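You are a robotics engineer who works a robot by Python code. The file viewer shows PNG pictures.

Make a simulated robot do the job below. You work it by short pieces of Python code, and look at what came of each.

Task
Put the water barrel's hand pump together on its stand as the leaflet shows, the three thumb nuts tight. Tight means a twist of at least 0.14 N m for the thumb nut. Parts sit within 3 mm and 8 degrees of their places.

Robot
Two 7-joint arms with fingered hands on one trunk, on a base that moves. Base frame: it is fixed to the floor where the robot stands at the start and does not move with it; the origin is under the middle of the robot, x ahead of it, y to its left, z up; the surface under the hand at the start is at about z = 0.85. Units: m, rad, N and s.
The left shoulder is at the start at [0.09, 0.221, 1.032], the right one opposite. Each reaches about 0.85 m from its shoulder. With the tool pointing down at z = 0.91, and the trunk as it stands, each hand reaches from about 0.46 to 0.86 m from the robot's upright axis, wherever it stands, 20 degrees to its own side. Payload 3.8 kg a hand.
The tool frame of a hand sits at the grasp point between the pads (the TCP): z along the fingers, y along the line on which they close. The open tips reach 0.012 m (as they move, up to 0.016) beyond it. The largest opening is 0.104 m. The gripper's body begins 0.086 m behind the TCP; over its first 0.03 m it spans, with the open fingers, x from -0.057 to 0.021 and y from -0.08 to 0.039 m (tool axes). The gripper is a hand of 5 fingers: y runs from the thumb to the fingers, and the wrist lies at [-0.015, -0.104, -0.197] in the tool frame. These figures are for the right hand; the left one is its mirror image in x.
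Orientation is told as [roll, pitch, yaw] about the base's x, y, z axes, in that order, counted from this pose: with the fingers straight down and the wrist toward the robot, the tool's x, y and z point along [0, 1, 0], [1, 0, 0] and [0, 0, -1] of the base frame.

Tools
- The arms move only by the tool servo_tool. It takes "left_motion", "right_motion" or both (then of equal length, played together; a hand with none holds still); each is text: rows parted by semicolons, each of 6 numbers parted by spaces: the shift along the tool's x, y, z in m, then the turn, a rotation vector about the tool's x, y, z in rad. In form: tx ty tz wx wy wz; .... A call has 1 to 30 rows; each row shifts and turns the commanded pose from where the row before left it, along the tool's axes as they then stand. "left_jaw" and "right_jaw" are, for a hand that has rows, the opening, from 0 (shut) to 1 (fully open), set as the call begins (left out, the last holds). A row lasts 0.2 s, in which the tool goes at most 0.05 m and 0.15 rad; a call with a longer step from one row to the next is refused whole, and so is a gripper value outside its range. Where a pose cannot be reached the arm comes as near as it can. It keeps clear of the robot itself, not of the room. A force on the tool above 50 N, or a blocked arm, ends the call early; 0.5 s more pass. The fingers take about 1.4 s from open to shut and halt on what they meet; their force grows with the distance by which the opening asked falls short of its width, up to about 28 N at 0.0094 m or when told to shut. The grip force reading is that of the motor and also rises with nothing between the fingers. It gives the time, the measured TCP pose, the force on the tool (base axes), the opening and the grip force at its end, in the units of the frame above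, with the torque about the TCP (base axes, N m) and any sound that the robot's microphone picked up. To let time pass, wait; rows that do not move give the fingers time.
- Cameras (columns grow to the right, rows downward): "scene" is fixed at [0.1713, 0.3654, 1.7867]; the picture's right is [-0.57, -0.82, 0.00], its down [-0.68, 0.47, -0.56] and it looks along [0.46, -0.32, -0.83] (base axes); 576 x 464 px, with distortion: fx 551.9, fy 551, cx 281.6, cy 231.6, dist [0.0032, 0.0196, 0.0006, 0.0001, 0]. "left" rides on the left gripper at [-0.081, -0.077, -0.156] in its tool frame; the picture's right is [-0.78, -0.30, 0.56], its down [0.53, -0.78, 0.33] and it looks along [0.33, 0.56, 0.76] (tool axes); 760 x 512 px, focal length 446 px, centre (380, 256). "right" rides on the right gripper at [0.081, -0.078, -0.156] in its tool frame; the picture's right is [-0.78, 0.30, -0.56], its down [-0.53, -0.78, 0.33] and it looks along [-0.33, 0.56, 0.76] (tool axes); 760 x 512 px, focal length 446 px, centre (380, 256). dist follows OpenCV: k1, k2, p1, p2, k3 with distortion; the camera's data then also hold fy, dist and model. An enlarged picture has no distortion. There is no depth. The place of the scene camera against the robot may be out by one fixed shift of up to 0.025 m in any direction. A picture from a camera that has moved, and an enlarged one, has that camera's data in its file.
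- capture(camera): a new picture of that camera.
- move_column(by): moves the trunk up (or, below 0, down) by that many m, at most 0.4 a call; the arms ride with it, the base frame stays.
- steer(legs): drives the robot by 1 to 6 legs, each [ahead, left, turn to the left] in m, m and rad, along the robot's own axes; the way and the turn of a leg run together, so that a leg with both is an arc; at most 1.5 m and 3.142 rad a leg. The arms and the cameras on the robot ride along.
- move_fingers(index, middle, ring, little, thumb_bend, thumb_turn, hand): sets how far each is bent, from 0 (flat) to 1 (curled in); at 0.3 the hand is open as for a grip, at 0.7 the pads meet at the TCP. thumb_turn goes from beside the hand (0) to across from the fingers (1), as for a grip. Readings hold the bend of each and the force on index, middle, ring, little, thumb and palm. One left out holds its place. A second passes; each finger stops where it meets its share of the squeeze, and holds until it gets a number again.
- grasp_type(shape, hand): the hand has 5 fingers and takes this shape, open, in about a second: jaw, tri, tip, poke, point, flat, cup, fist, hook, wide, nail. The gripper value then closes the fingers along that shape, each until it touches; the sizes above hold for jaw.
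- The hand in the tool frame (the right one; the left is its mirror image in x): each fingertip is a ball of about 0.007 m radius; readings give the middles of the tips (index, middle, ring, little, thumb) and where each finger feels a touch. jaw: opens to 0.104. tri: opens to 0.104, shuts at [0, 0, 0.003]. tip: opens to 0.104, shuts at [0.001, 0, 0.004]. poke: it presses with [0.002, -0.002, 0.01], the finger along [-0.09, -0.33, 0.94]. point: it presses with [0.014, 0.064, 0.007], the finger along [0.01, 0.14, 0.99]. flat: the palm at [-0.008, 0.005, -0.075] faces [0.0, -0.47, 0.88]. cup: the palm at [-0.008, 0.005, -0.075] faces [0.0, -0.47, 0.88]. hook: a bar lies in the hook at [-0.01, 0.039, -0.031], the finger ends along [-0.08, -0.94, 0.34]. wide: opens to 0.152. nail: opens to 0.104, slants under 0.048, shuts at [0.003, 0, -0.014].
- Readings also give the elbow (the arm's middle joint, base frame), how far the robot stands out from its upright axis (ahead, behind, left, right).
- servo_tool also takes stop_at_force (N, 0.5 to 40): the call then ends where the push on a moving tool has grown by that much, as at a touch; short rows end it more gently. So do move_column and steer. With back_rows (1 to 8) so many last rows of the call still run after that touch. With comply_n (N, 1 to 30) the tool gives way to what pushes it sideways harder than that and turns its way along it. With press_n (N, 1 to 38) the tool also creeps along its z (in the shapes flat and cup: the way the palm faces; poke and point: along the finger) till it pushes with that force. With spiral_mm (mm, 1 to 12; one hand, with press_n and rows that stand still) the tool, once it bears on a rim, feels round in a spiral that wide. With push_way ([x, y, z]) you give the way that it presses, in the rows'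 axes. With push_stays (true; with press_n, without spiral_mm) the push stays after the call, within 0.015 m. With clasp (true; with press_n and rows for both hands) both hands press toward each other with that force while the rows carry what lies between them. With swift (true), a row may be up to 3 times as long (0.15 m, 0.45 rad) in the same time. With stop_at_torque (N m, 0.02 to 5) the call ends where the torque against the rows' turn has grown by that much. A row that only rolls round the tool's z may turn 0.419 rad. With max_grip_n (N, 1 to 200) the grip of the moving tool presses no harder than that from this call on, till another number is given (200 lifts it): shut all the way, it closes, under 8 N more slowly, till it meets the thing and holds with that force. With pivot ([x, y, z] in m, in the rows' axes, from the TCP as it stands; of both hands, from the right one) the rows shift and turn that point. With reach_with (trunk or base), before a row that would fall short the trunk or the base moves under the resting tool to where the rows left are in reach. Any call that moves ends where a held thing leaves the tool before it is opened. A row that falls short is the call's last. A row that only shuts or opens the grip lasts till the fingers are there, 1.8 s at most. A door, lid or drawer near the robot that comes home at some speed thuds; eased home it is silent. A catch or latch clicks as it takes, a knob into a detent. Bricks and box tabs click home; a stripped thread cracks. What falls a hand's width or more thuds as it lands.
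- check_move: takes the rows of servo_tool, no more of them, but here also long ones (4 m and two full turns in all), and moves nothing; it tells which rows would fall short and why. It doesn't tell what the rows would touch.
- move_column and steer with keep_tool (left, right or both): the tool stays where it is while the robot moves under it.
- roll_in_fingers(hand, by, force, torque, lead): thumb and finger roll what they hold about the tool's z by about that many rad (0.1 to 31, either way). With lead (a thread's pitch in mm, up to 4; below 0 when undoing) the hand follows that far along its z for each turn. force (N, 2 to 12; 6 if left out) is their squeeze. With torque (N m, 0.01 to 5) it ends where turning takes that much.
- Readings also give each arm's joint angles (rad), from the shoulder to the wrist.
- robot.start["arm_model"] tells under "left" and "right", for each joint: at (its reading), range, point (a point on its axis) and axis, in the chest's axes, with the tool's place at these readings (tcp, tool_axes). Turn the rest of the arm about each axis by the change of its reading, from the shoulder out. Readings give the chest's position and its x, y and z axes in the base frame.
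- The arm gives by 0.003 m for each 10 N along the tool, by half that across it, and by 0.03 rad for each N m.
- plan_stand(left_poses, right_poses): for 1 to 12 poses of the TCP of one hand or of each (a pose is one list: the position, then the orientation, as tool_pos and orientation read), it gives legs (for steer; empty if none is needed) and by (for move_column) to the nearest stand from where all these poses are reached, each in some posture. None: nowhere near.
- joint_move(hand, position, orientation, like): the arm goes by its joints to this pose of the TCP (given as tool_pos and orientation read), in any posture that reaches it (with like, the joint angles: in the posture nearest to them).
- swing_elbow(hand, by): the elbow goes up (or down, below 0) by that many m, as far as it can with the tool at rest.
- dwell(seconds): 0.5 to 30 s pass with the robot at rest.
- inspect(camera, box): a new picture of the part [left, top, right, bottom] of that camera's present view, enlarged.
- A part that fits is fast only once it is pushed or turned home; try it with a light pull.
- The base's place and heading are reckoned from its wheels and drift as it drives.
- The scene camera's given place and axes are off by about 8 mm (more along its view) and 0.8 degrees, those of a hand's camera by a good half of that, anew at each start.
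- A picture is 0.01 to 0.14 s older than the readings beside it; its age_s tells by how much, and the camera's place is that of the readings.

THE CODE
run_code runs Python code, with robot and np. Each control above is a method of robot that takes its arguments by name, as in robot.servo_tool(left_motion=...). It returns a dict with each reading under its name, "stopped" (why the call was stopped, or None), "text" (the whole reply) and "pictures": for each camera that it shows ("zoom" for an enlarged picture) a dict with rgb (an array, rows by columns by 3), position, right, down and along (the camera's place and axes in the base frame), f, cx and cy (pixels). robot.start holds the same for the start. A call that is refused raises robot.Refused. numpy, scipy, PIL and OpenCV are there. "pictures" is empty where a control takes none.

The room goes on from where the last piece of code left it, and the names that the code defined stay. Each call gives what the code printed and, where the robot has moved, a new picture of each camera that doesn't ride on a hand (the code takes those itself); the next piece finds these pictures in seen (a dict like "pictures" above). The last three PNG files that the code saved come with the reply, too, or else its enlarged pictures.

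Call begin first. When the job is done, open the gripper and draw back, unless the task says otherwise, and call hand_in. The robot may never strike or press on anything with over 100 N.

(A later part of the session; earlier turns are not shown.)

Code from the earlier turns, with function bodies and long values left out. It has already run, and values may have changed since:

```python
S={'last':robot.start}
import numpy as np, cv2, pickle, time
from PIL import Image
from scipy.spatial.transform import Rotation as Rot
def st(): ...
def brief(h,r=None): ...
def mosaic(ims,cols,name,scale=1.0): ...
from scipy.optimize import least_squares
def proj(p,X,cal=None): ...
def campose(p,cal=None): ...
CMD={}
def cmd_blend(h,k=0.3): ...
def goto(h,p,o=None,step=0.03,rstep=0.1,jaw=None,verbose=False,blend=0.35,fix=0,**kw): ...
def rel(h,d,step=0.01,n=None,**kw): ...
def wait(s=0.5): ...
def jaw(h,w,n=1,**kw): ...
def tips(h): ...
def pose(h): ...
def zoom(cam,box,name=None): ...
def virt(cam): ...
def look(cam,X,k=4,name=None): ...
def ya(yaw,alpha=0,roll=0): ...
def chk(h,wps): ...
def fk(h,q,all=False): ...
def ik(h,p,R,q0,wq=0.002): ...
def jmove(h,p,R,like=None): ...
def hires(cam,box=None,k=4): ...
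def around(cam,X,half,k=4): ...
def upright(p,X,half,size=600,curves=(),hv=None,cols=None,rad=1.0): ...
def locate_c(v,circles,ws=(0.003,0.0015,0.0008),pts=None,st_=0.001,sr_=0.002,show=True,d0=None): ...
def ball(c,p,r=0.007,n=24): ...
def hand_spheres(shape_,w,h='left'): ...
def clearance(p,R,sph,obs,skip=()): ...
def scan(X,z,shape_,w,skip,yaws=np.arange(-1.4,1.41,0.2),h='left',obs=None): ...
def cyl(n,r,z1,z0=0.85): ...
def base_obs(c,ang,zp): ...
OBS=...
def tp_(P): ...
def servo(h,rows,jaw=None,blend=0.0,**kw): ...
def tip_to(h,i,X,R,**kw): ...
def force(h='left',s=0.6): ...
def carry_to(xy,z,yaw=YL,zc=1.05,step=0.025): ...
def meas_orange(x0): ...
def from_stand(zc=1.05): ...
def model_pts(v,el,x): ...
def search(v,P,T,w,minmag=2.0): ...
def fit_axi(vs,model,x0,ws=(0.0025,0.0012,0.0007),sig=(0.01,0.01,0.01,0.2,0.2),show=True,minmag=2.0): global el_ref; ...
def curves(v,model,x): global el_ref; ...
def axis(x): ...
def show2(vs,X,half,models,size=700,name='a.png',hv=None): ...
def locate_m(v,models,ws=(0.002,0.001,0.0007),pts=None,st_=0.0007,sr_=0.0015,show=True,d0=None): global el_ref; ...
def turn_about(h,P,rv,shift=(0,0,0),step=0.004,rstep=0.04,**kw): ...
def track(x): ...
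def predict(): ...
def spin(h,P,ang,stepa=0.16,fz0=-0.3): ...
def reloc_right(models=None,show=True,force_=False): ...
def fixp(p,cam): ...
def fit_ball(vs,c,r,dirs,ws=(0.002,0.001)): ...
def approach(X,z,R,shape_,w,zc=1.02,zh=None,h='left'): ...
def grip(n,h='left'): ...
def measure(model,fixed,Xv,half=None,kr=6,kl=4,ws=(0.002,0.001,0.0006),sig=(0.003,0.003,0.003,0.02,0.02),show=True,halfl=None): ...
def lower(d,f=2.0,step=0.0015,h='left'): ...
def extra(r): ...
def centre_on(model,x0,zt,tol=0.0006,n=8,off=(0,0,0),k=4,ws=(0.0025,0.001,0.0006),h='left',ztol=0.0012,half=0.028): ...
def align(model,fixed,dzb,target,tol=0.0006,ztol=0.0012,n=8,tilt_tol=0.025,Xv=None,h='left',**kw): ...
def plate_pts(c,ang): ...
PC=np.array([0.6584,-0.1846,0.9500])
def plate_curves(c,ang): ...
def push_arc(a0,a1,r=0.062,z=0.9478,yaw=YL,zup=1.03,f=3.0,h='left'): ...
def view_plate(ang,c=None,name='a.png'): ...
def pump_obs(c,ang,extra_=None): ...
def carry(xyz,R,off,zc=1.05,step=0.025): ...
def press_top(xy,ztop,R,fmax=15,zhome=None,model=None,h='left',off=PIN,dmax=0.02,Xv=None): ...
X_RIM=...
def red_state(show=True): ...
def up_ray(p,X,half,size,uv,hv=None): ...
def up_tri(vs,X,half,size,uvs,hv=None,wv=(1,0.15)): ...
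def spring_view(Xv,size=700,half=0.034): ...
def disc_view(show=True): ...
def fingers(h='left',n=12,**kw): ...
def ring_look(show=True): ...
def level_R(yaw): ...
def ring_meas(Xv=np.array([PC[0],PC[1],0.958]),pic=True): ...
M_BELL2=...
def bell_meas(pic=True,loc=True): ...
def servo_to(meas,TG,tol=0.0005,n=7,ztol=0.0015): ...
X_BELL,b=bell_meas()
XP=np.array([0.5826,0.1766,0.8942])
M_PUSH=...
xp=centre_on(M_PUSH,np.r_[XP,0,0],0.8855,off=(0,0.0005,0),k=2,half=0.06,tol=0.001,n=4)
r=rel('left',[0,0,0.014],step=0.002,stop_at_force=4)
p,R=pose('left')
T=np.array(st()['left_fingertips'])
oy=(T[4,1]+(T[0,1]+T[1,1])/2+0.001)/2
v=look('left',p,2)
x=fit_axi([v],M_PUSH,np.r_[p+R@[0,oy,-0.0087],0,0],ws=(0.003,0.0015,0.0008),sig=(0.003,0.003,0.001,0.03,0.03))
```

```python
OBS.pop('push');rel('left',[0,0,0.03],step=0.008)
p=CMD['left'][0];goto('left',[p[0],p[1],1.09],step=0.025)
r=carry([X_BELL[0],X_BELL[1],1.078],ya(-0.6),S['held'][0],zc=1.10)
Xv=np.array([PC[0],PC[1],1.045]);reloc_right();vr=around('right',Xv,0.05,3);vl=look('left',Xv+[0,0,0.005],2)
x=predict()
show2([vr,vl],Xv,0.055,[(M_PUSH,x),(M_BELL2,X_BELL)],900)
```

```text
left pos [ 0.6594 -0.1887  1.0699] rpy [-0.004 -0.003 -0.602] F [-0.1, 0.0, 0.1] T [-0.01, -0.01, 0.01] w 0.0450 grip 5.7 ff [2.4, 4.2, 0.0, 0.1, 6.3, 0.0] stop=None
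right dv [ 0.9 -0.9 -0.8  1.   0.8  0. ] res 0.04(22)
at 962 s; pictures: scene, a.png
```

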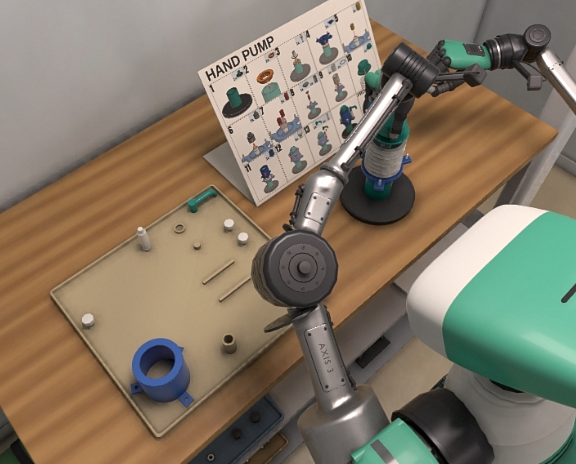

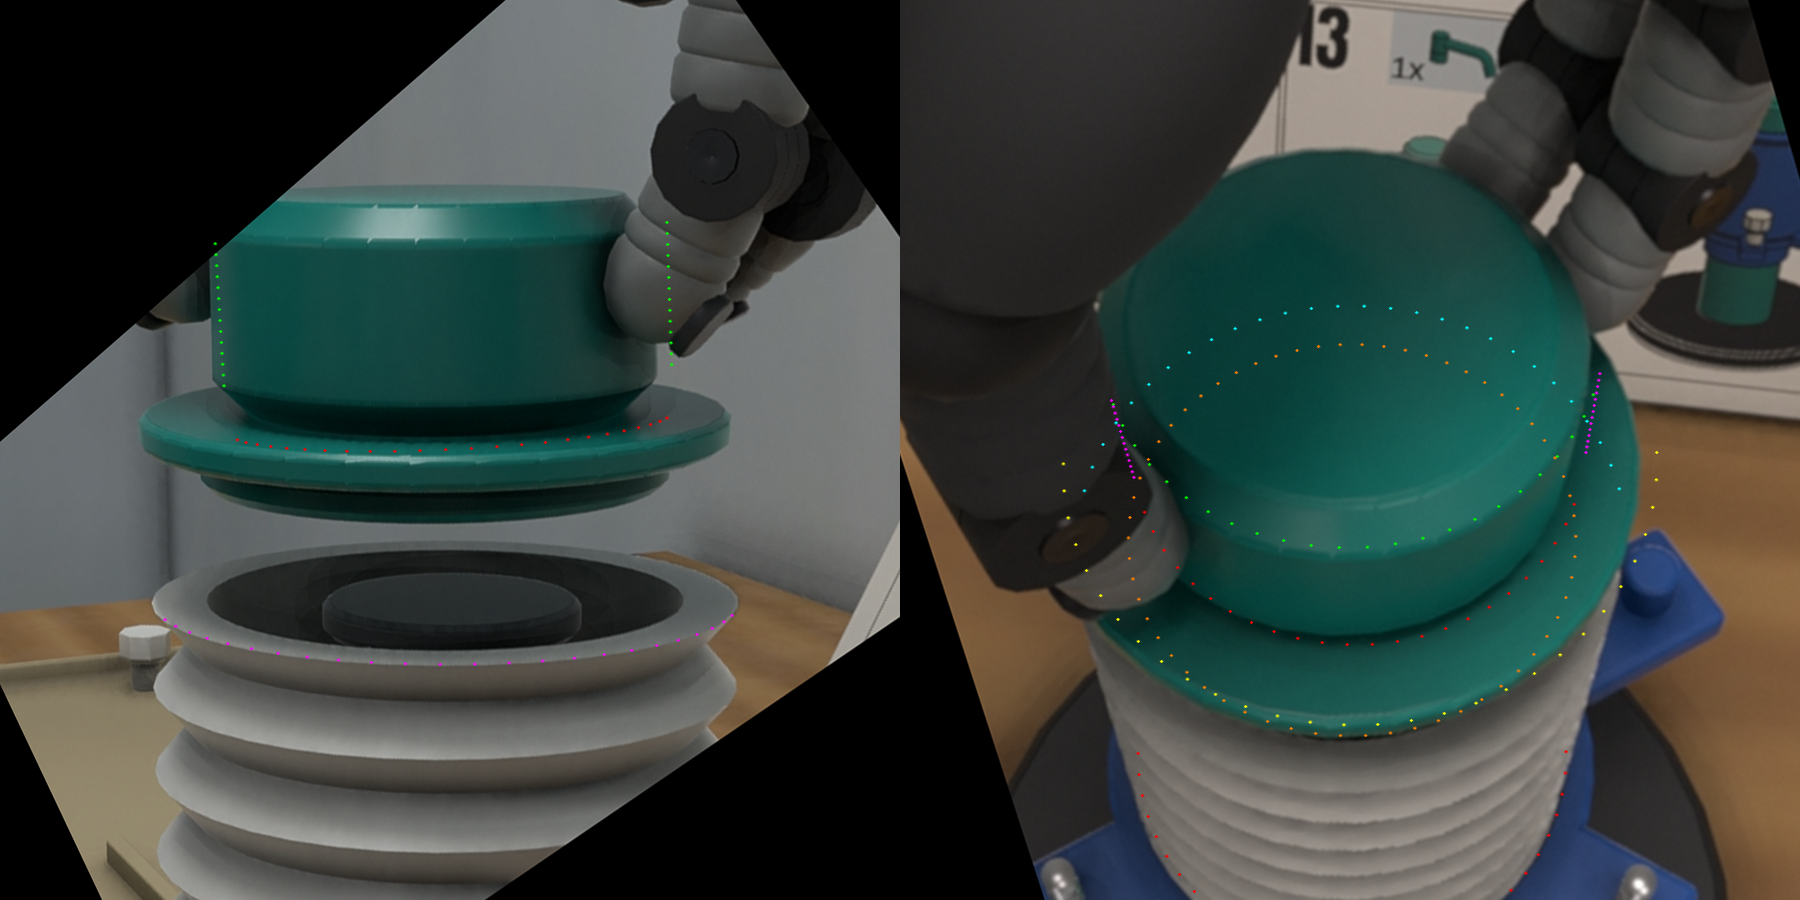

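```python
M_PUSH2=[('s',0.027,-0.020,-0.007,'r',(-1,)),('s',0.027,-0.020,-0.007,'r',(1,)),('s',0.036,-0.0302,-0.0282,'r'),('c',0.0233,0.0,('far',0.3),'r'),('c',0.0278,-0.0363,('near',0.3),'r'),('c',0.0355,-0.0312,('near',0.3),'r'),('c',0.036,-0.0295,('near',-0.25),'l'),('c',0.027,-0.0042,('near',0.3),'l')]
x0=np.r_[X_BELL[:2]+np.array([-0.0008,0.0015]),1.0775,0,0]
x=fit_axi([vr,vl],M_PUSH2[2:],x0,ws=(0.0015,0.0008),sig=(0.003,0.003,0.003,0.02,0.02))
M_BT=[('c',0.0357,0.0,('near',0.3),'r'),('c',0.0292,0.0,None,'r'),('c',0.0359,0.0,('far',0.1),'r')]
xb2=fit_axi([vr],M_BT,X_BELL,ws=(0.0015,0.0008),sig=(0.001,0.001,0.002,0.005,0.005))
show2([vr,vl],Xv,0.055,[(M_PUSH2,x),(M_BT,xb2)],900)
```

```text
pose [ 0.6562 -0.1832  1.0768 -0.0161 -0.0078] rs72:0.05(14) rc47:0.08(19) rc56:0.14(21) rc71:0.47(21) lc72:0.26(27) lc54:0.36(10)
pose [ 0.6578 -0.1847  1.0269 -0.0003 -0.0001] rc71:0.05(22) rc58:0.03(60) rc72:0.02(27)
at 962 s; pictures: a.png
```

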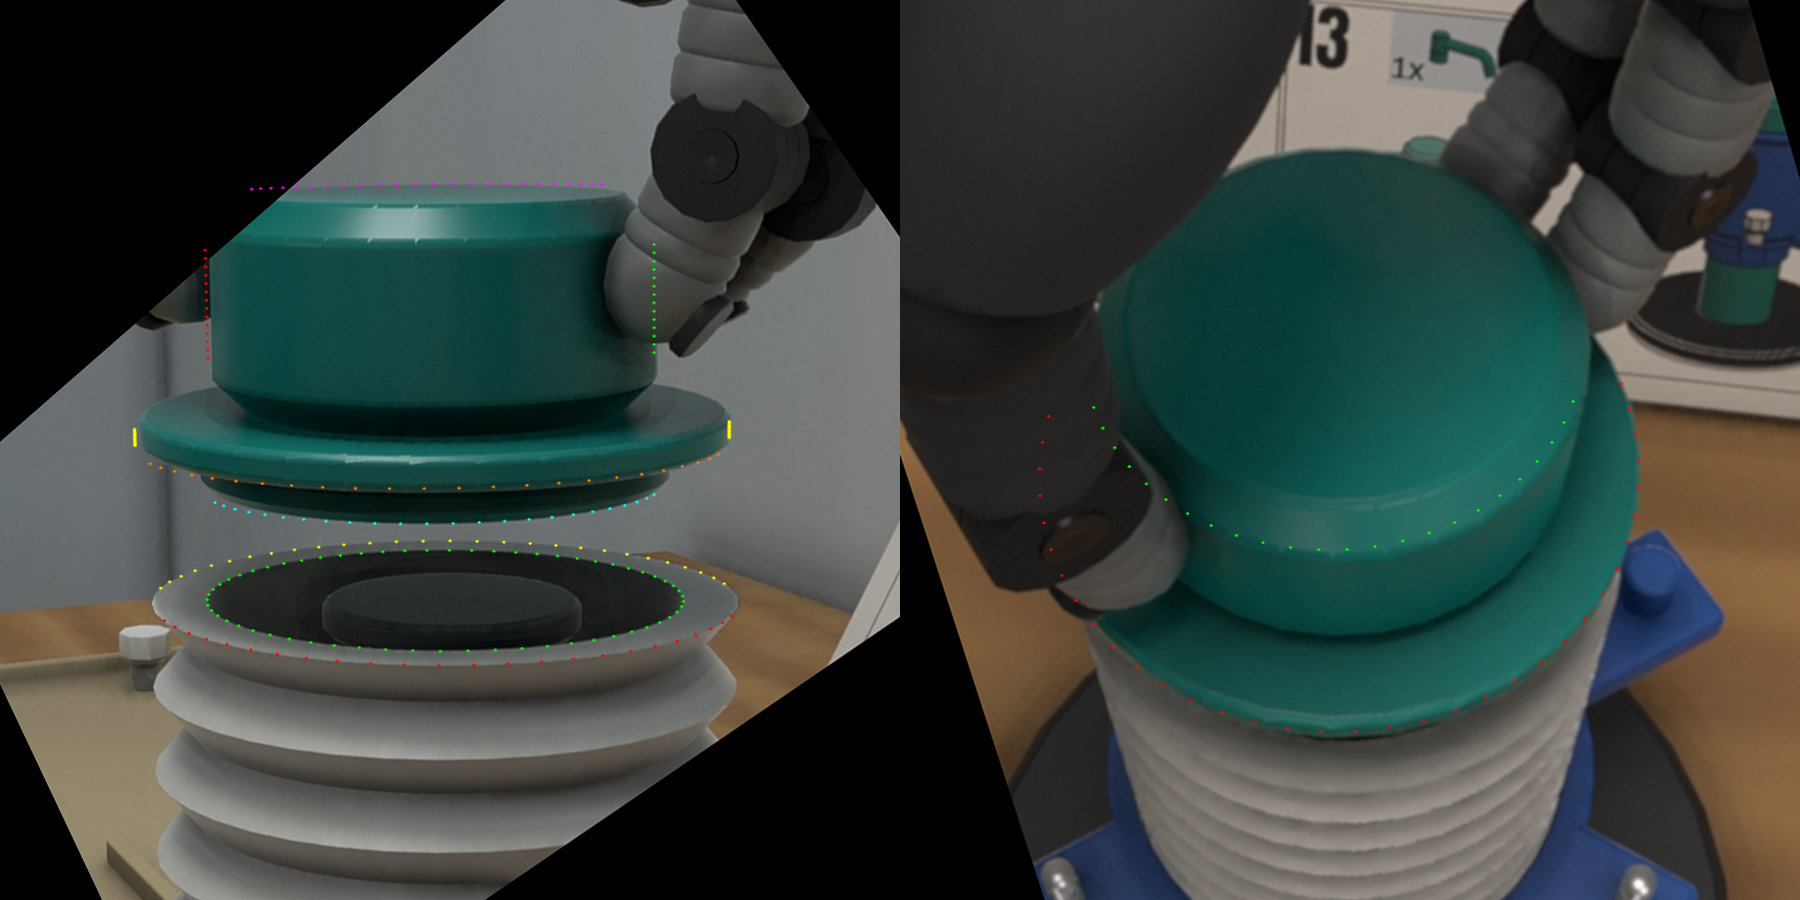

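```python
M_PUSH2=[('s',0.0268,-0.020,-0.007,'r',(-1,)),('s',0.0357,-0.0302,-0.0282,'r'),('c',0.0233,0.0,('far',0.3),'r'),('c',0.0278,-0.0363,('near',0.3),'r'),('c',0.0352,-0.0317,('near',0.3),'r'),('c',0.0357,-0.0302,('near',-0.25),'l'),('c',0.0268,-0.0042,('near',0.3),'l')]
M_RIBS=[('c',0.0357,-0.0105*k,('near',0.1),'l') for k in (3,4,5,6,7)]
X_BELL=np.array([0.6578,-0.1848,1.0270,0,0])
def push_meas(pic=True,spig=True):
    Xv=np.array([PC[0],PC[1],1.04]);reloc_right(show=False);vr=around('right',Xv,0.045,3);vl=look('left',Xv-[0,0,0.01],2)
    locate_m(vl,[(M_RIBS,X_BELL)],show=pic,ws=(0.0012,0.0007))
    M=M_PUSH2 if spig else M_PUSH2[:3]+M_PUSH2[4:]
    x=fit_axi([vr,vl],M,predict(),ws=(0.0015,0.0008),sig=(0.003,0.003,0.003,0.02,0.02),show=pic);track(x);b=x[:3]-axis(x)*0.0363
    print('spigot end - bellows top mm',np.round((b-X_BELL[:3])*1000,1),'tilt',np.round(x[3:],3));S['v']=[vr,vl]
    if pic: show2([vr,vl],Xv,0.055,[(M,x),(M_BT[:1]+M_RIBS,X_BELL)],900)
    return x,b
x=fit_axi([vr,vl],M_PUSH2,x,ws=(0.001,0.0007),sig=(0.003,0.003,0.003,0.02,0.02));track(x);b=x[:3]-axis(x)*0.0363
TG=X_BELL[:3]+[0,0,0.0025]
turn_about('left',b,[-x[3]*0.7,-x[4]*0.7,0],TG-b,step=0.003);wait()
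x,b=servo_to(push_meas,TG)
```

```text
pose [ 0.6565 -0.1835  1.0768 -0.0185 -0.0056] rs54:0.07(12) rs71:0.18(28) rc47:0.07(19) rc56:0.13(21) rc70:0.11(18) lc71:0.09(26) lc54:0.38(9)
spigot end - bellows top mm [-1.  -2.2  1.5] tilt [-0.015 -0.004]
spigot end - bellows top mm [-2.5  1.3  2.4] tilt [-0.009  0.008]
spigot end - bellows top mm [ 0.6 -1.8  5.8] tilt [-0.028  0.009]
spigot end - bellows top mm [ 0.7 -0.3  0.9] tilt [-0.013  0.005]
spigot end - bellows top mm [1.3 0.2 1.3] tilt [-0.012  0.007]
spigot end - bellows top mm [0.9 0.2 2.7] tilt [-0.008  0.008]
spigot end - bellows top mm [0.3 1.8 2.1] tilt [-0.021  0.   ]
left dv [ 0.4 -0.6  0.8  1.   0.2 -0.3] res 0.08(23) 0.05(24) 0.07(24) 0.08(23) 0.07(27)
pose [ 0.6581 -0.1823  1.0653 -0.0208 -0.0019] rs54:0.02(14) rs71:0.24(28) rc47:0.11(23) rc56:0.33(22) rc70:0.14(21) lc71:0.44(21) lc54:0.36(12)
spigot end - bellows top mm [0.3 1.7 2. ] tilt [-0.021 -0.002]
at 970 s; pictures: scene, a.png
```

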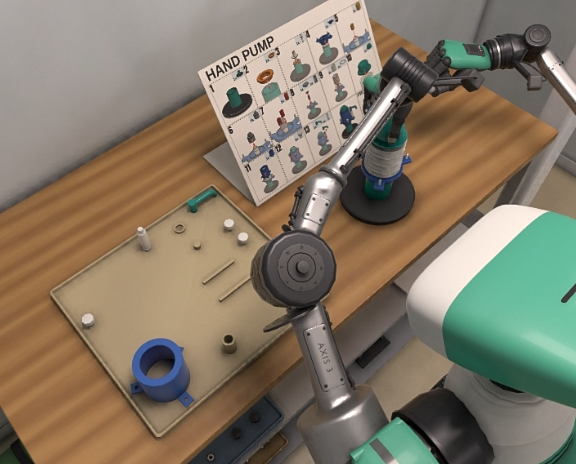

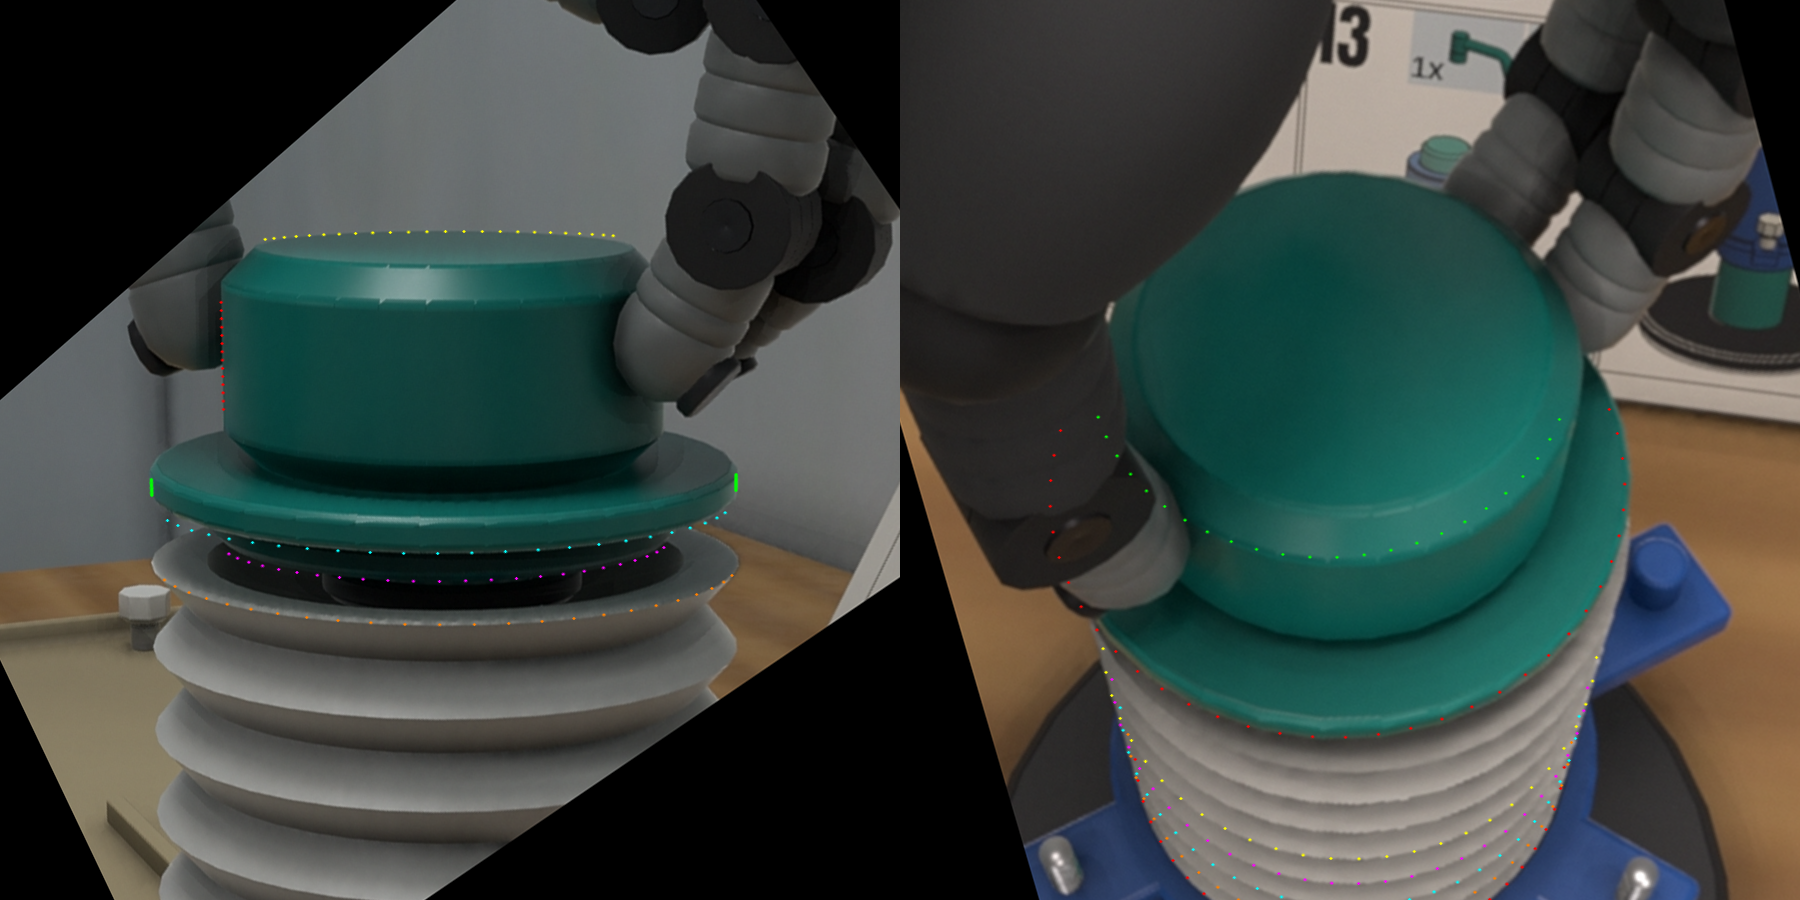

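```python
def push_meas(pic=True,spig=True):
    Xv=np.array([PC[0],PC[1],1.04]);reloc_right(show=False);vr=around('right',Xv,0.045,3);vl=look('left',Xv-[0,0,0.01],2)
    locate_m(vl,[(M_RIBS,X_BELL)],show=pic,ws=(0.0015,0.0007))
    M=M_PUSH2 if spig else M_PUSH2[:3]+M_PUSH2[4:]
    x=fit_axi([vr,vl],M[:3]+M[-2:-1],predict(),ws=(0.003,0.0015),sig=(0.003,0.003,0.003,0.005,0.005),show=False)
    x=fit_axi([vr,vl],M[:-1],x,ws=(0.0012,0.0007),sig=(0.003,0.003,0.003,0.02,0.02),show=pic);track(x);b=x[:3]-axis(x)*0.0363
    print('spigot end - bellows top mm',np.round((b-X_BELL[:3])*1000,1),'tilt',np.round(x[3:],3));S['v']=[vr,vl]
    if pic: show2([vr,vl],Xv,0.055,[(M,x),(M_BT[:1]+M_RIBS,X_BELL)],900)
    return x,b
rel('left',[-0.0002,-0.0012,0]);wait()
x,b=servo_to(push_meas,X_BELL[:3]+[0,0,0.002],tol=0.0007,n=4)
```

```text
spigot end - bellows top mm [0.5 0.3 1.7] tilt [-0.02   0.003]
left dv [ 0.8 -0.2  0.6  0.4  0.4 -0.1] res 0.08(25) 0.09(24) 0.07(24) 0.07(23) 0.08(27)
pose [ 0.6583 -0.1838  1.065  -0.0195 -0.0014] rs54:0.06(14) rs71:0.20(28) rc47:0.12(23) rc56:0.12(20) rc70:0.13(19) lc71:0.39(16)
spigot end - bellows top mm [0.6 0.2 1.7] tilt [-0.019 -0.001]
at 971 s; pictures: scene, a.png
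```

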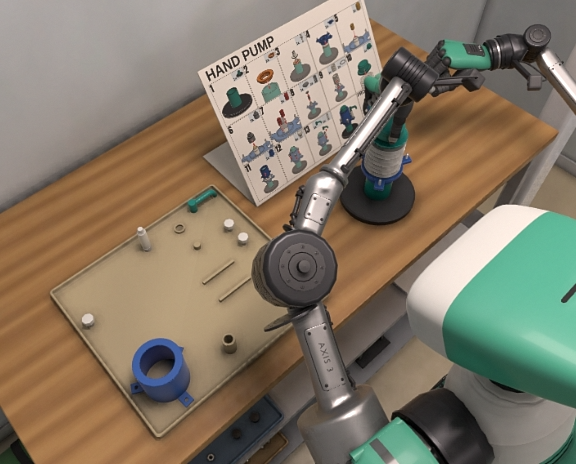

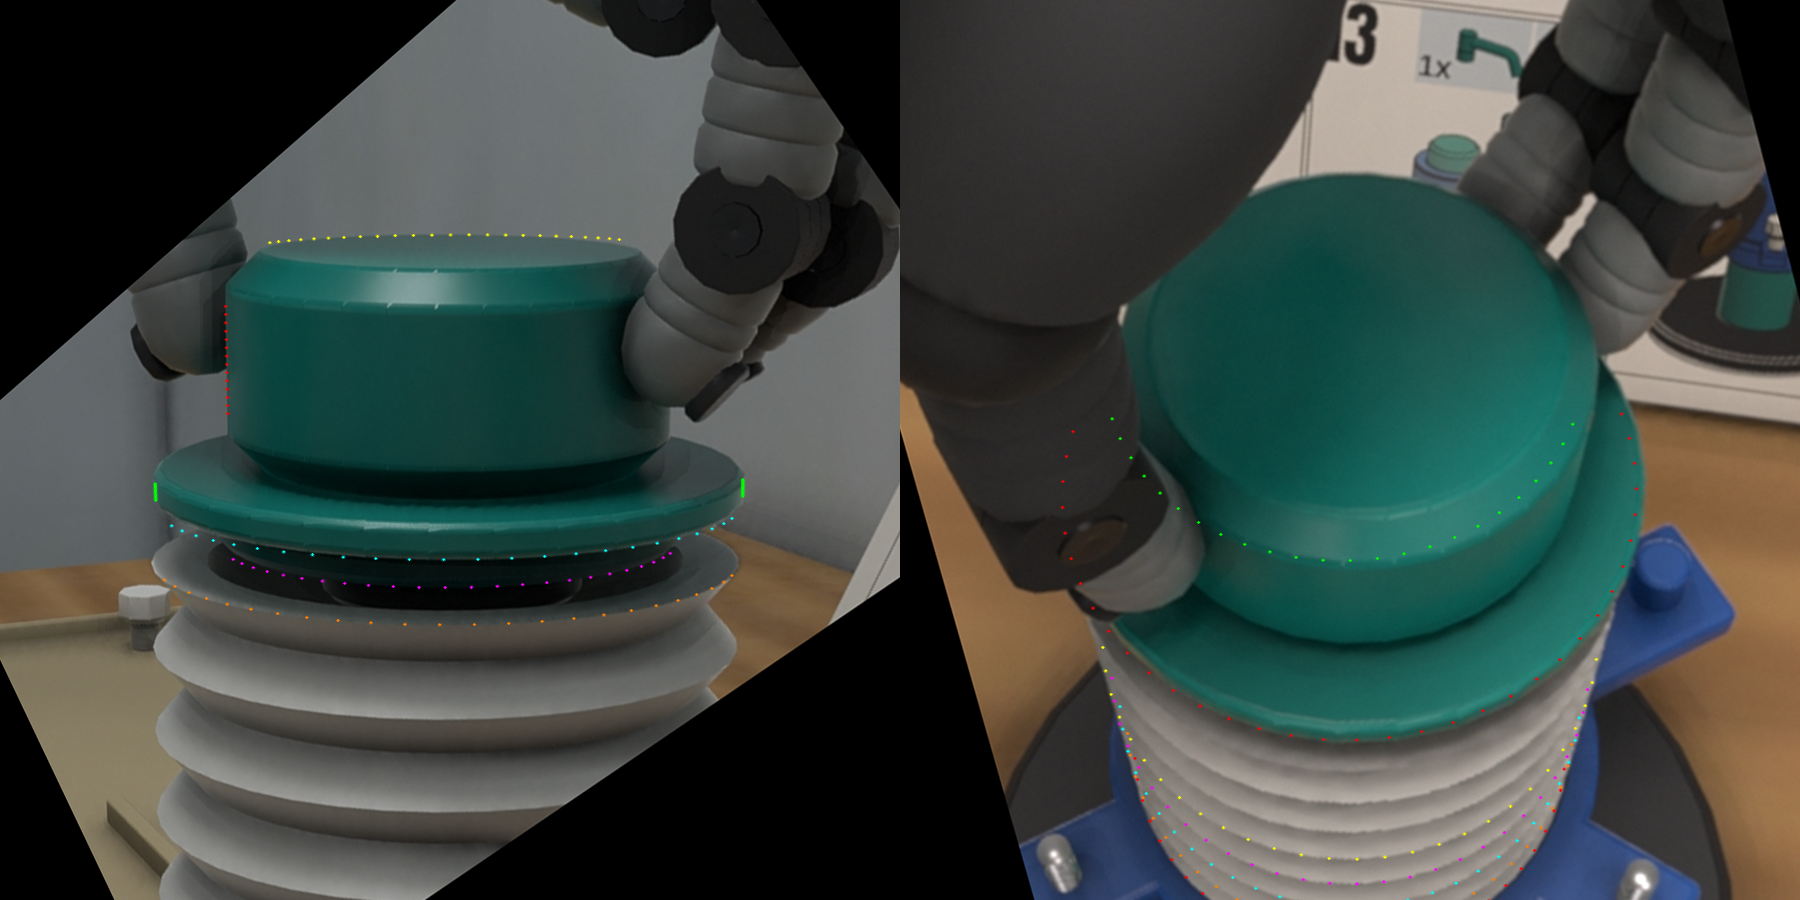

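```python
r=rel('left',[-0.0005,0.0002,-0.0075],step=0.001,stop_at_force=1.5);print(r['stopped'],force(),brief('left'));x,b=push_meas(spig=False)
```

```text
None [ 0.06 -0.19 -0.16] left pos [ 0.6613 -0.1878  1.0512] rpy [ 0.006  0.007 -0.602] F [-0.6, 0.9, -0.1] T [0.0, -0.02, 0.01] w 0.0465 grip 5.4 ff [2.7, 4.1, 0.0, 0.0, 6.3, 0.0] stop=None
left dv [ 0.4  0.3  0.4 -0.2  0.3 -0. ] res 0.05(24) 0.05(24) 0.07(24) 0.07(23) 0.07(27)
pose [ 0.6581 -0.1838  1.0579 -0.0219  0.0009] rs54:0.07(14) rs71:0.24(27) rc47:0.09(21) rc70:0.09(23) lc71:0.16(25)
spigot end - bellows top mm [ 0.3  0.2 -5.4] tilt [-0.022  0.001]
at 974 s; pictures: scene, a.png
```

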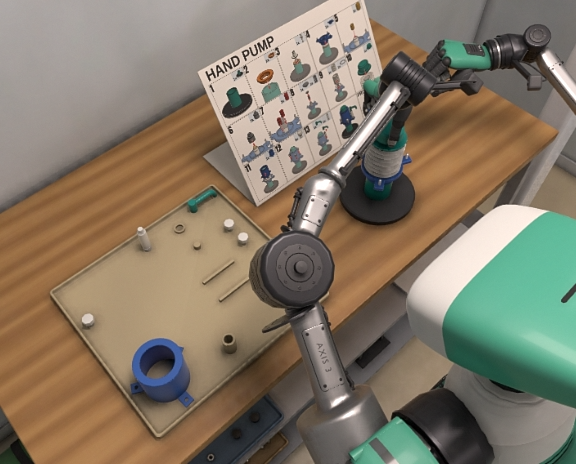

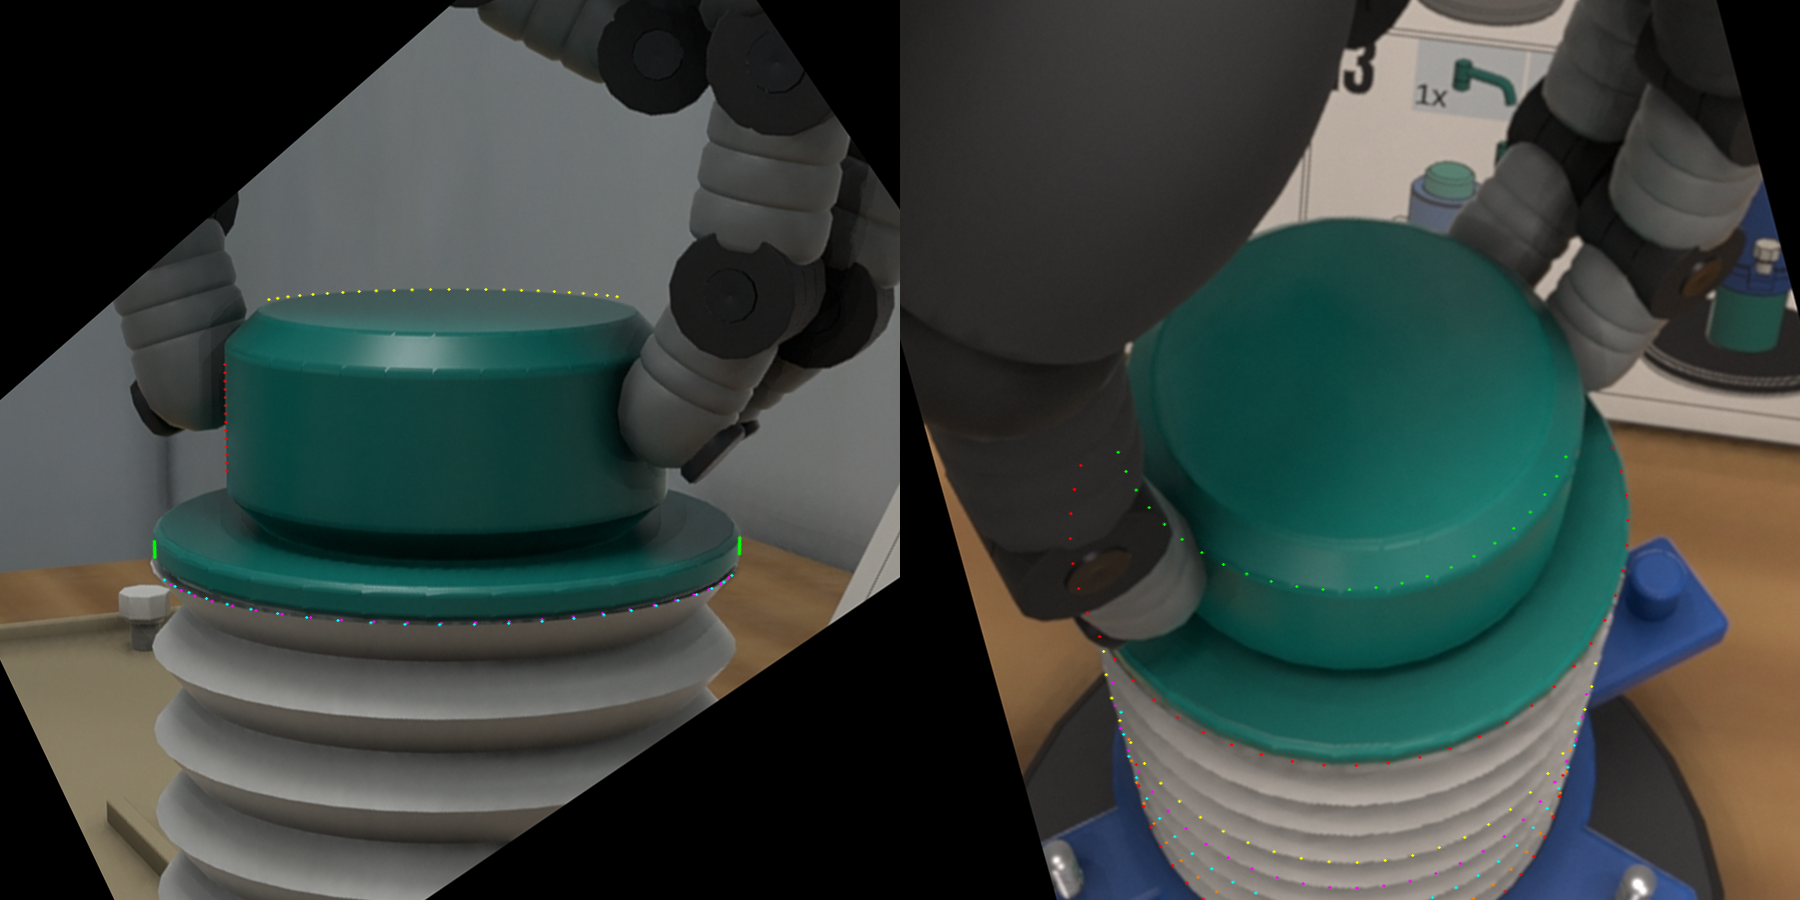

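```python
r=rel('left',[0,0,-0.0012],step=0.001,stop_at_force=1.5);print(r['stopped'],force())
jaw('left',0.072);wait(1.0);print(brief('left'))
rel('left',[0,0,0.035],step=0.006);wait()
S['held']=(pose('left')[1].T@(np.r_[X_BELL[:2],1.0575]-pose('left')[0]),pose('left')[1].T@np.array([0,0,1.]))
X_PUSH,b=push_meas(spig=False)
```

```text
None [ 0.21 -0.22  0.69]
left pos [ 0.6601 -0.1887  1.0492] rpy [ 0.006  0.007 -0.602] F [0.9, -0.4, 1.0] T [-0.04, -0.01, 0.01] w 0.0731 grip 0.1 ff [0.0, 0.0, 0.2, 0.0, 0.0, 0.0] stop=None
left dv [ 0.1 -0.2  0.7  0.6 -0.1 -0.1] res 0.08(24) 0.09(23) 0.08(22) 0.10(22) 0.06(27)
pose [ 0.6567 -0.1858  1.0564  0.0166 -0.0072] rs54:0.05(14) rs71:0.36(24) rc47:0.05(24) rc70:0.45(20) lc71:0.19(23)
spigot end - bellows top mm [-0.8 -0.4 -6.9] tilt [ 0.017 -0.007]
at 980 s; pictures: scene, a.png
```

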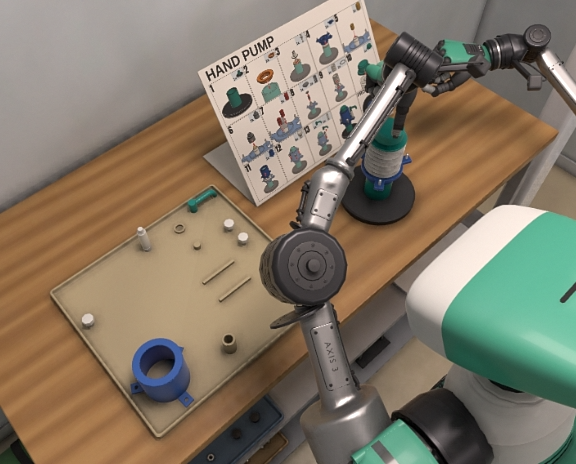

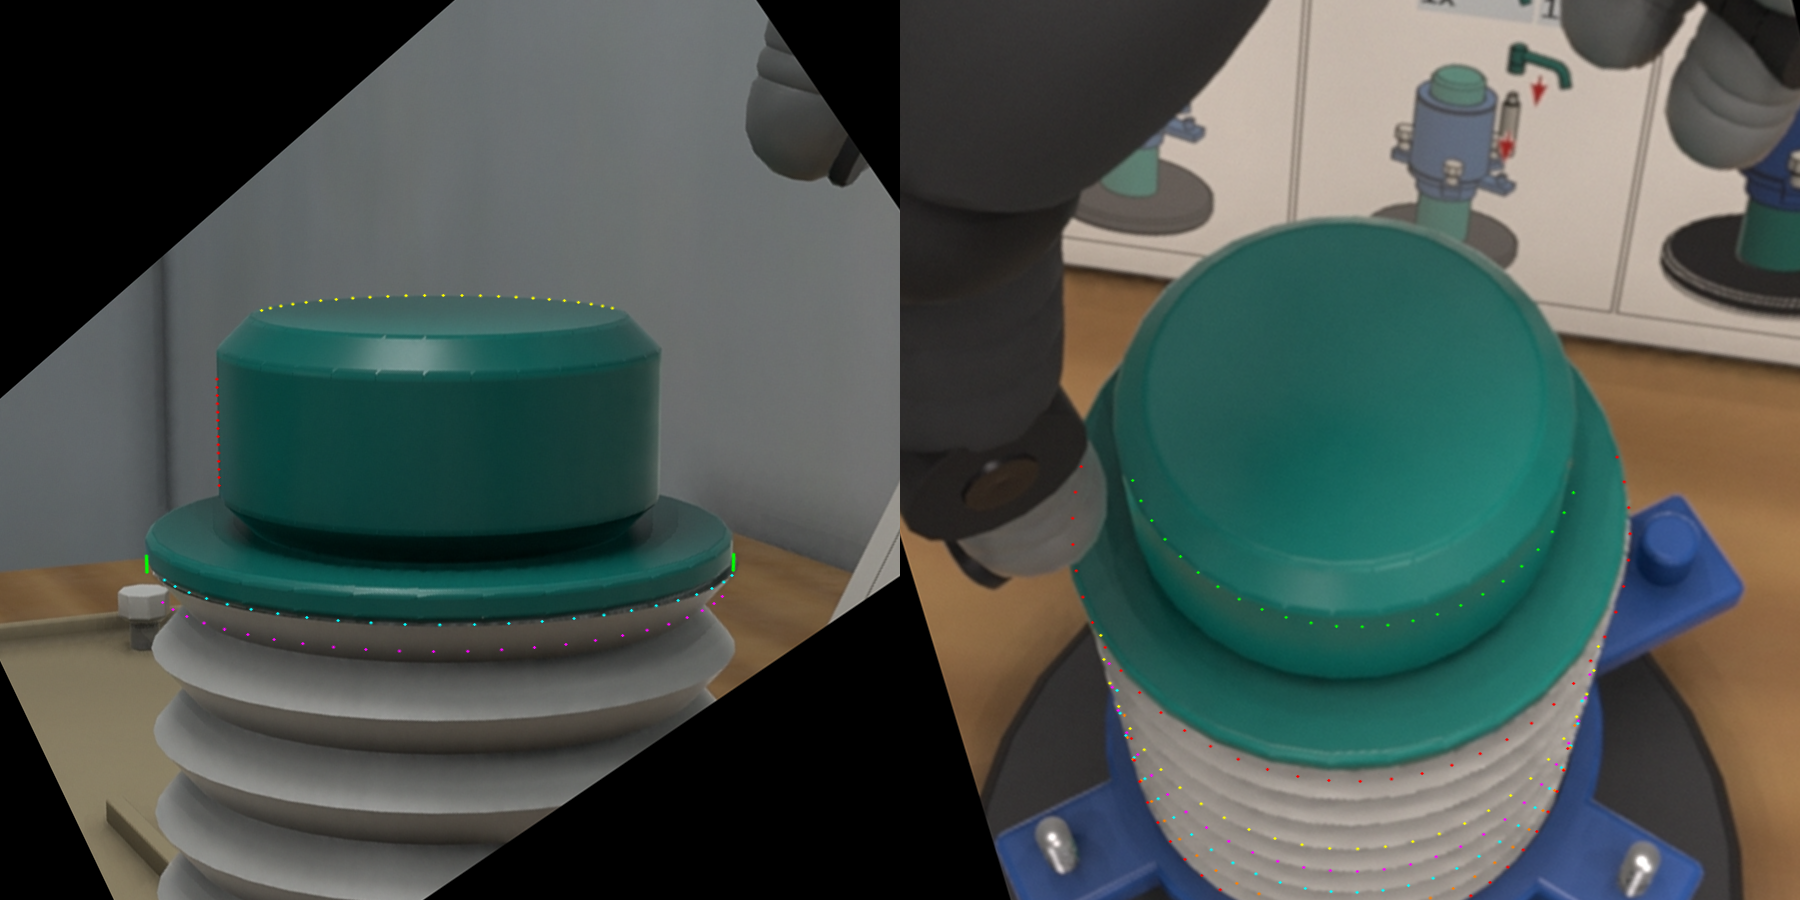

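```python
X_PUSH=np.array([0.6573,-0.1848,1.0575,0,0])
from_stand(1.11)
XH=np.array([0.5486,0.3686,0.9397])
print(chk('left',[([0.56,0.33,1.06],ya(-0.3)),([XH[0],XH[1],1.0],ya(0.3)),([XH[0],XH[1],0.934],ya(0.3))]))
scan(XH,0.934,'tri',0.098,('housing',),yaws=np.arange(-0.2,0.7,0.2))
goto('left',[0.575,0.40,1.04],ya(-0.6));jaw('left',0.098);wait()
vh1=around('left',XH-[0,0,0.04],0.075,2)
goto('left',[XH[0],XH[1],0.99],ya(0.3));wait();cmd_blend('left',0.4)
vh2=around('left',XH-[0,0,0.04],0.075,2)
mosaic([upright(v,XH-[0,0,0.04],0.08,900) for v in (vh1,vh2)],2,'a.png');print(brief('left'),st()['left_joint angles'])
```

```text
every row is in reach
yaw -0.2 rim 60 holder 105 nutC 125 | yaw 0.0 rim 59 holder 112 nutC 121 | yaw 0.2 rim 59 holder 102 nutC 119 | yaw 0.4 rim 60 holder 91 nutC 120 | yaw 0.6 rim 61 holder 81 nutC 119 | 
left pos [0.5522 0.3688 0.99  ] rpy [-0.001  0.001  0.297] F [0.0, 0.6, -0.1] T [0.02, -0.05, 0.0] w 0.0948 grip 0.0 ff [0.1, 0.0, 0.1, 0.0, 0.0, 0.0] stop=None [2.18, 1.669, -1.347, 2.269, 1.4, -1.595, 0.848]
at 990 s; pictures: scene, a.png
```

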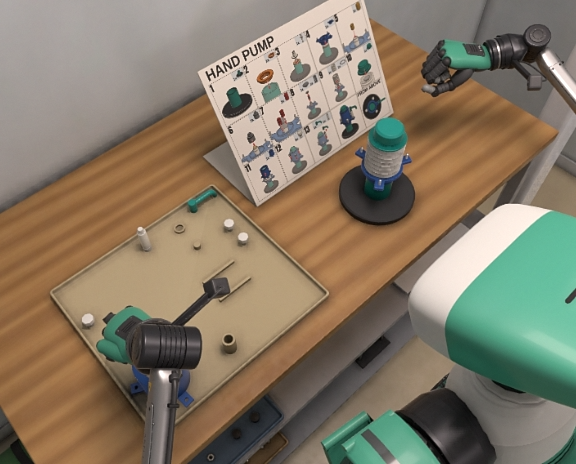

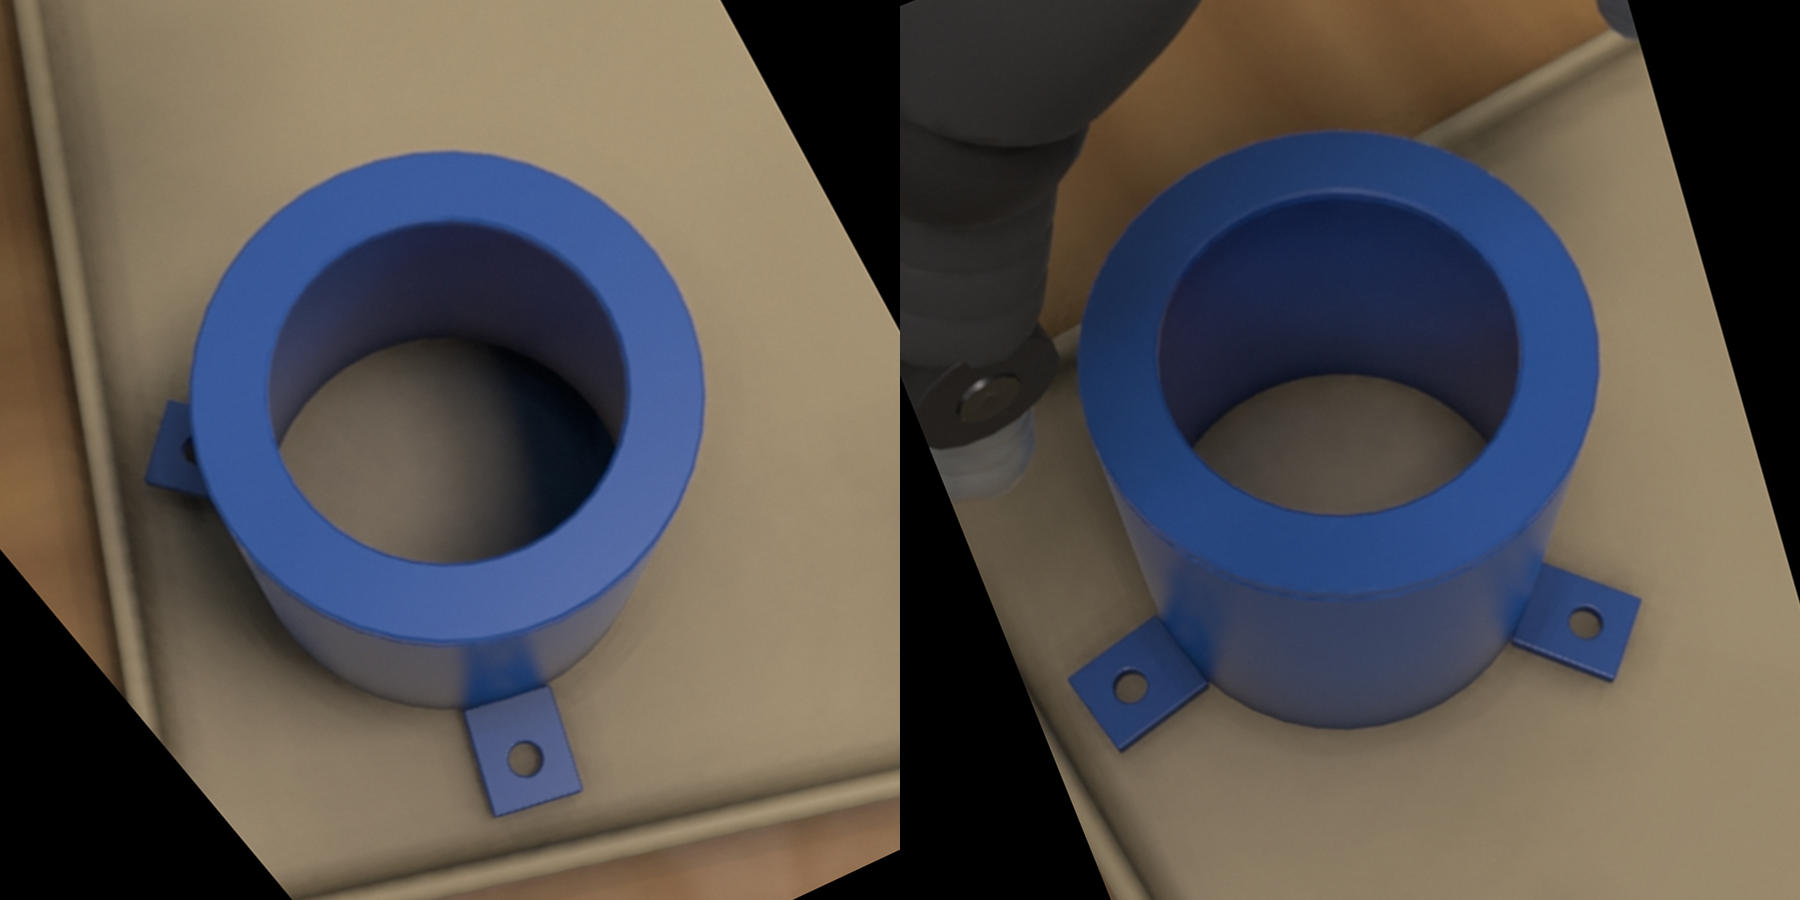

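```python
code='''
def R6(x): return (Rot.from_rotvec([x[3],x[4],0])*Rot.from_rotvec([0,0,x[5]])).as_matrix()
def seg3(a,b,n=8):
    a=np.array(a,float);b=np.array(b,float);t=np.linspace(0.12,0.88,n)[:,None];return a+t*(b-a),np.tile((b-a)/np.linalg.norm(b-a),(n,1))
def arc3(c,r,t): return np.array(c)+r*np.c_[np.cos(t),np.sin(t),0*t],np.c_[-np.sin(t),np.cos(t),0*t]
def hidden_by_cyl(P,o,r,z0,z1):
    """local points hidden from the local eye o by the upright cylinder"""
    s=np.linspace(0.002,0.6,120)[None,:,None];Q=P[:,None,:]+s*(o-P)[:,None,:]
    return ((np.hypot(Q[...,0],Q[...,1])<r)&(Q[...,2]>z0)&(Q[...,2]<z1)).any(1)
def fit_rigid(vs,fn,x0,ws=(0.0025,0.0012,0.0007),sig=(0.004,0.004,0.004,0.03,0.03,0.05),show=True,minmag=1.5):
    x=np.array(x0,float);x0=x.copy();sig=np.array(sig)
    for w in ws:
        for it in range(2):
            E=[];R=R6(x)
            for v in vs:
                o=R.T@(campose(v)[0]-x[:3])
                for nm,(P,T) in fn(v,o):
                    if len(P)==0: continue
                    e=search(v,x[:3]+P@R.T,T@R.T,w,minmag)
                    if len(e[0]): E.append((v,nm,P[e[0]],e))
            sc=max(0.12,w*1000/6)
            def rs(y,split=False):
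                R=R6(y);L=[((proj(v,y[:3]+P@R.T)-e[1])*e[2]).sum(1)*e[3]*1000 for v,nm,P,e in E]
                if split: return L
                q=np.concatenate(L)/sc;return np.r_[np.sign(q)*np.sqrt(np.log1p(q*q))*0.5,(y-x0)/sig]
            x=least_squares(rs,x,x_scale=[1e-3]*3+[1e-2]*3).x
    if show: print('pose',np.round(x[:5],4),'yaw %.2f'%np.degrees(x[5]),' '.join('%s%s:%.2f(%d)'%(v['cam'][0],nm,np.median(np.abs(l)),len(l)) for (v,nm,P,e),l in zip(E,rs(x,True))))
    return x
def rcurves(v,fn,x):
    R=R6(x);o=R.T@(campose(v)[0]-x[:3]);return [x[:3]+P@R.T for nm,(P,T) in fn(v,o) if len(P)]
def showr(vs,X,half,items,size=900,name='a.png',hv=None):
    mosaic([upright(v,X,half,size,sum([rcurves(v,f,x) for f,x in items],[]),hv=hv) for v in vs],len(vs),name)
HP=dict(H=0.083,R=0.0403,Ri=0.028,tw=0.009,tr=0.061,t=0.003,hr=0.0035,rc=0.052)
def hous_fn(v,o):
    h=HP;az=np.arctan2(o[1],o[0]);D=np.hypot(o[0],o[1]);out=[]
    t=az+np.linspace(-1.35,1.35,40);k=np.abs((t+np.pi/3)%(2*np.pi/3)-np.pi/3)>0.33
    out.append(('bot',arc3([0,0,0],h['R'],t[k])))
    if o[2]>h['H']+0.02:
        out.append(('top',arc3([0,0,h['H']-0.0003],h['R'],az+np.linspace(1.5,2*np.pi-1.5,30))))
        out.append(('hole',arc3([0,0,h['H']],h['Ri'],az+np.linspace(-1.5,1.5,24))))
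    for s in (1,-1):
        a=az+s*np.arccos(h['R']/D);c=h['R']*np.array([np.cos(a),np.sin(a),0]);out.append(('sil',seg3(c+[0,0,0.015],c+[0,0,0.062],14)))
    for i in range(3):
        Rk=Rot.from_rotvec([0,0,i*2*np.pi/3]).as_matrix();ol=Rk.T@o;L=[]
        for s in (1,-1):
            z=0 if ol[1]*s>h['tw'] else h['t'];L.append(seg3([0.043,s*h['tw'],z],[h['tr'],s*h['tw'],z]))
        z=0 if ol[0]>h['tr'] else h['t'];L.append(seg3([h['tr'],-h['tw'],z],[h['tr'],h['tw'],z]))
        a=np.arctan2(ol[1],ol[0]-h['rc']);L.append(arc3([h['rc'],0,h['t']],h['hr'],a+np.linspace(-1.5,1.5,9)))
        P=np.vstack([l[0] for l in L])@Rk.T;T=np.vstack([l[1] for l in L])@Rk.T;k=~hidden_by_cyl(P,o,h['R']+0.002,0,h['H'])
        out.append(('tab%d'%i,(P[k],T[k])))
    return out
'''
open('lib16.py','w').write(code);exec(code)
for v in (vh1,vh2): v['dv']=np.zeros(6)
xh=fit_rigid([vh2],hous_fn,np.r_[XH[:2],0.8567,0,0,np.radians(72)],sig=(0.004,0.004,0.001,0.002,0.002,0.05))
xh1=fit_rigid([vh1],hous_fn,xh,sig=(0.004,0.004,0.001,0.002,0.002,0.05))
mosaic([upright(v,XH-[0,0,0.045],0.068,950,rcurves(v,hous_fn,x)) for v,x in ((vh1,xh1),(vh2,xh))],2,'a.png')
```

```text
pose [0.5472 0.3697 0.8552 0.0002 0.0001] yaw 72.52 lbot:0.26(23) ltop:0.04(30) lhole:0.07(24) lsil:0.15(14) lsil:0.04(14) ltab1:0.09(33) ltab2:0.12(33)
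pose [ 0.5482  0.369   0.8552  0.     -0.0011] yaw 72.57 lbot:0.14(24) ltop:0.07(30) lhole:0.11(24) lsil:0.17(9) lsil:0.00(14) ltab0:0.09(11) ltab1:0.48(33)
at 990 s; pictures: a.png
```

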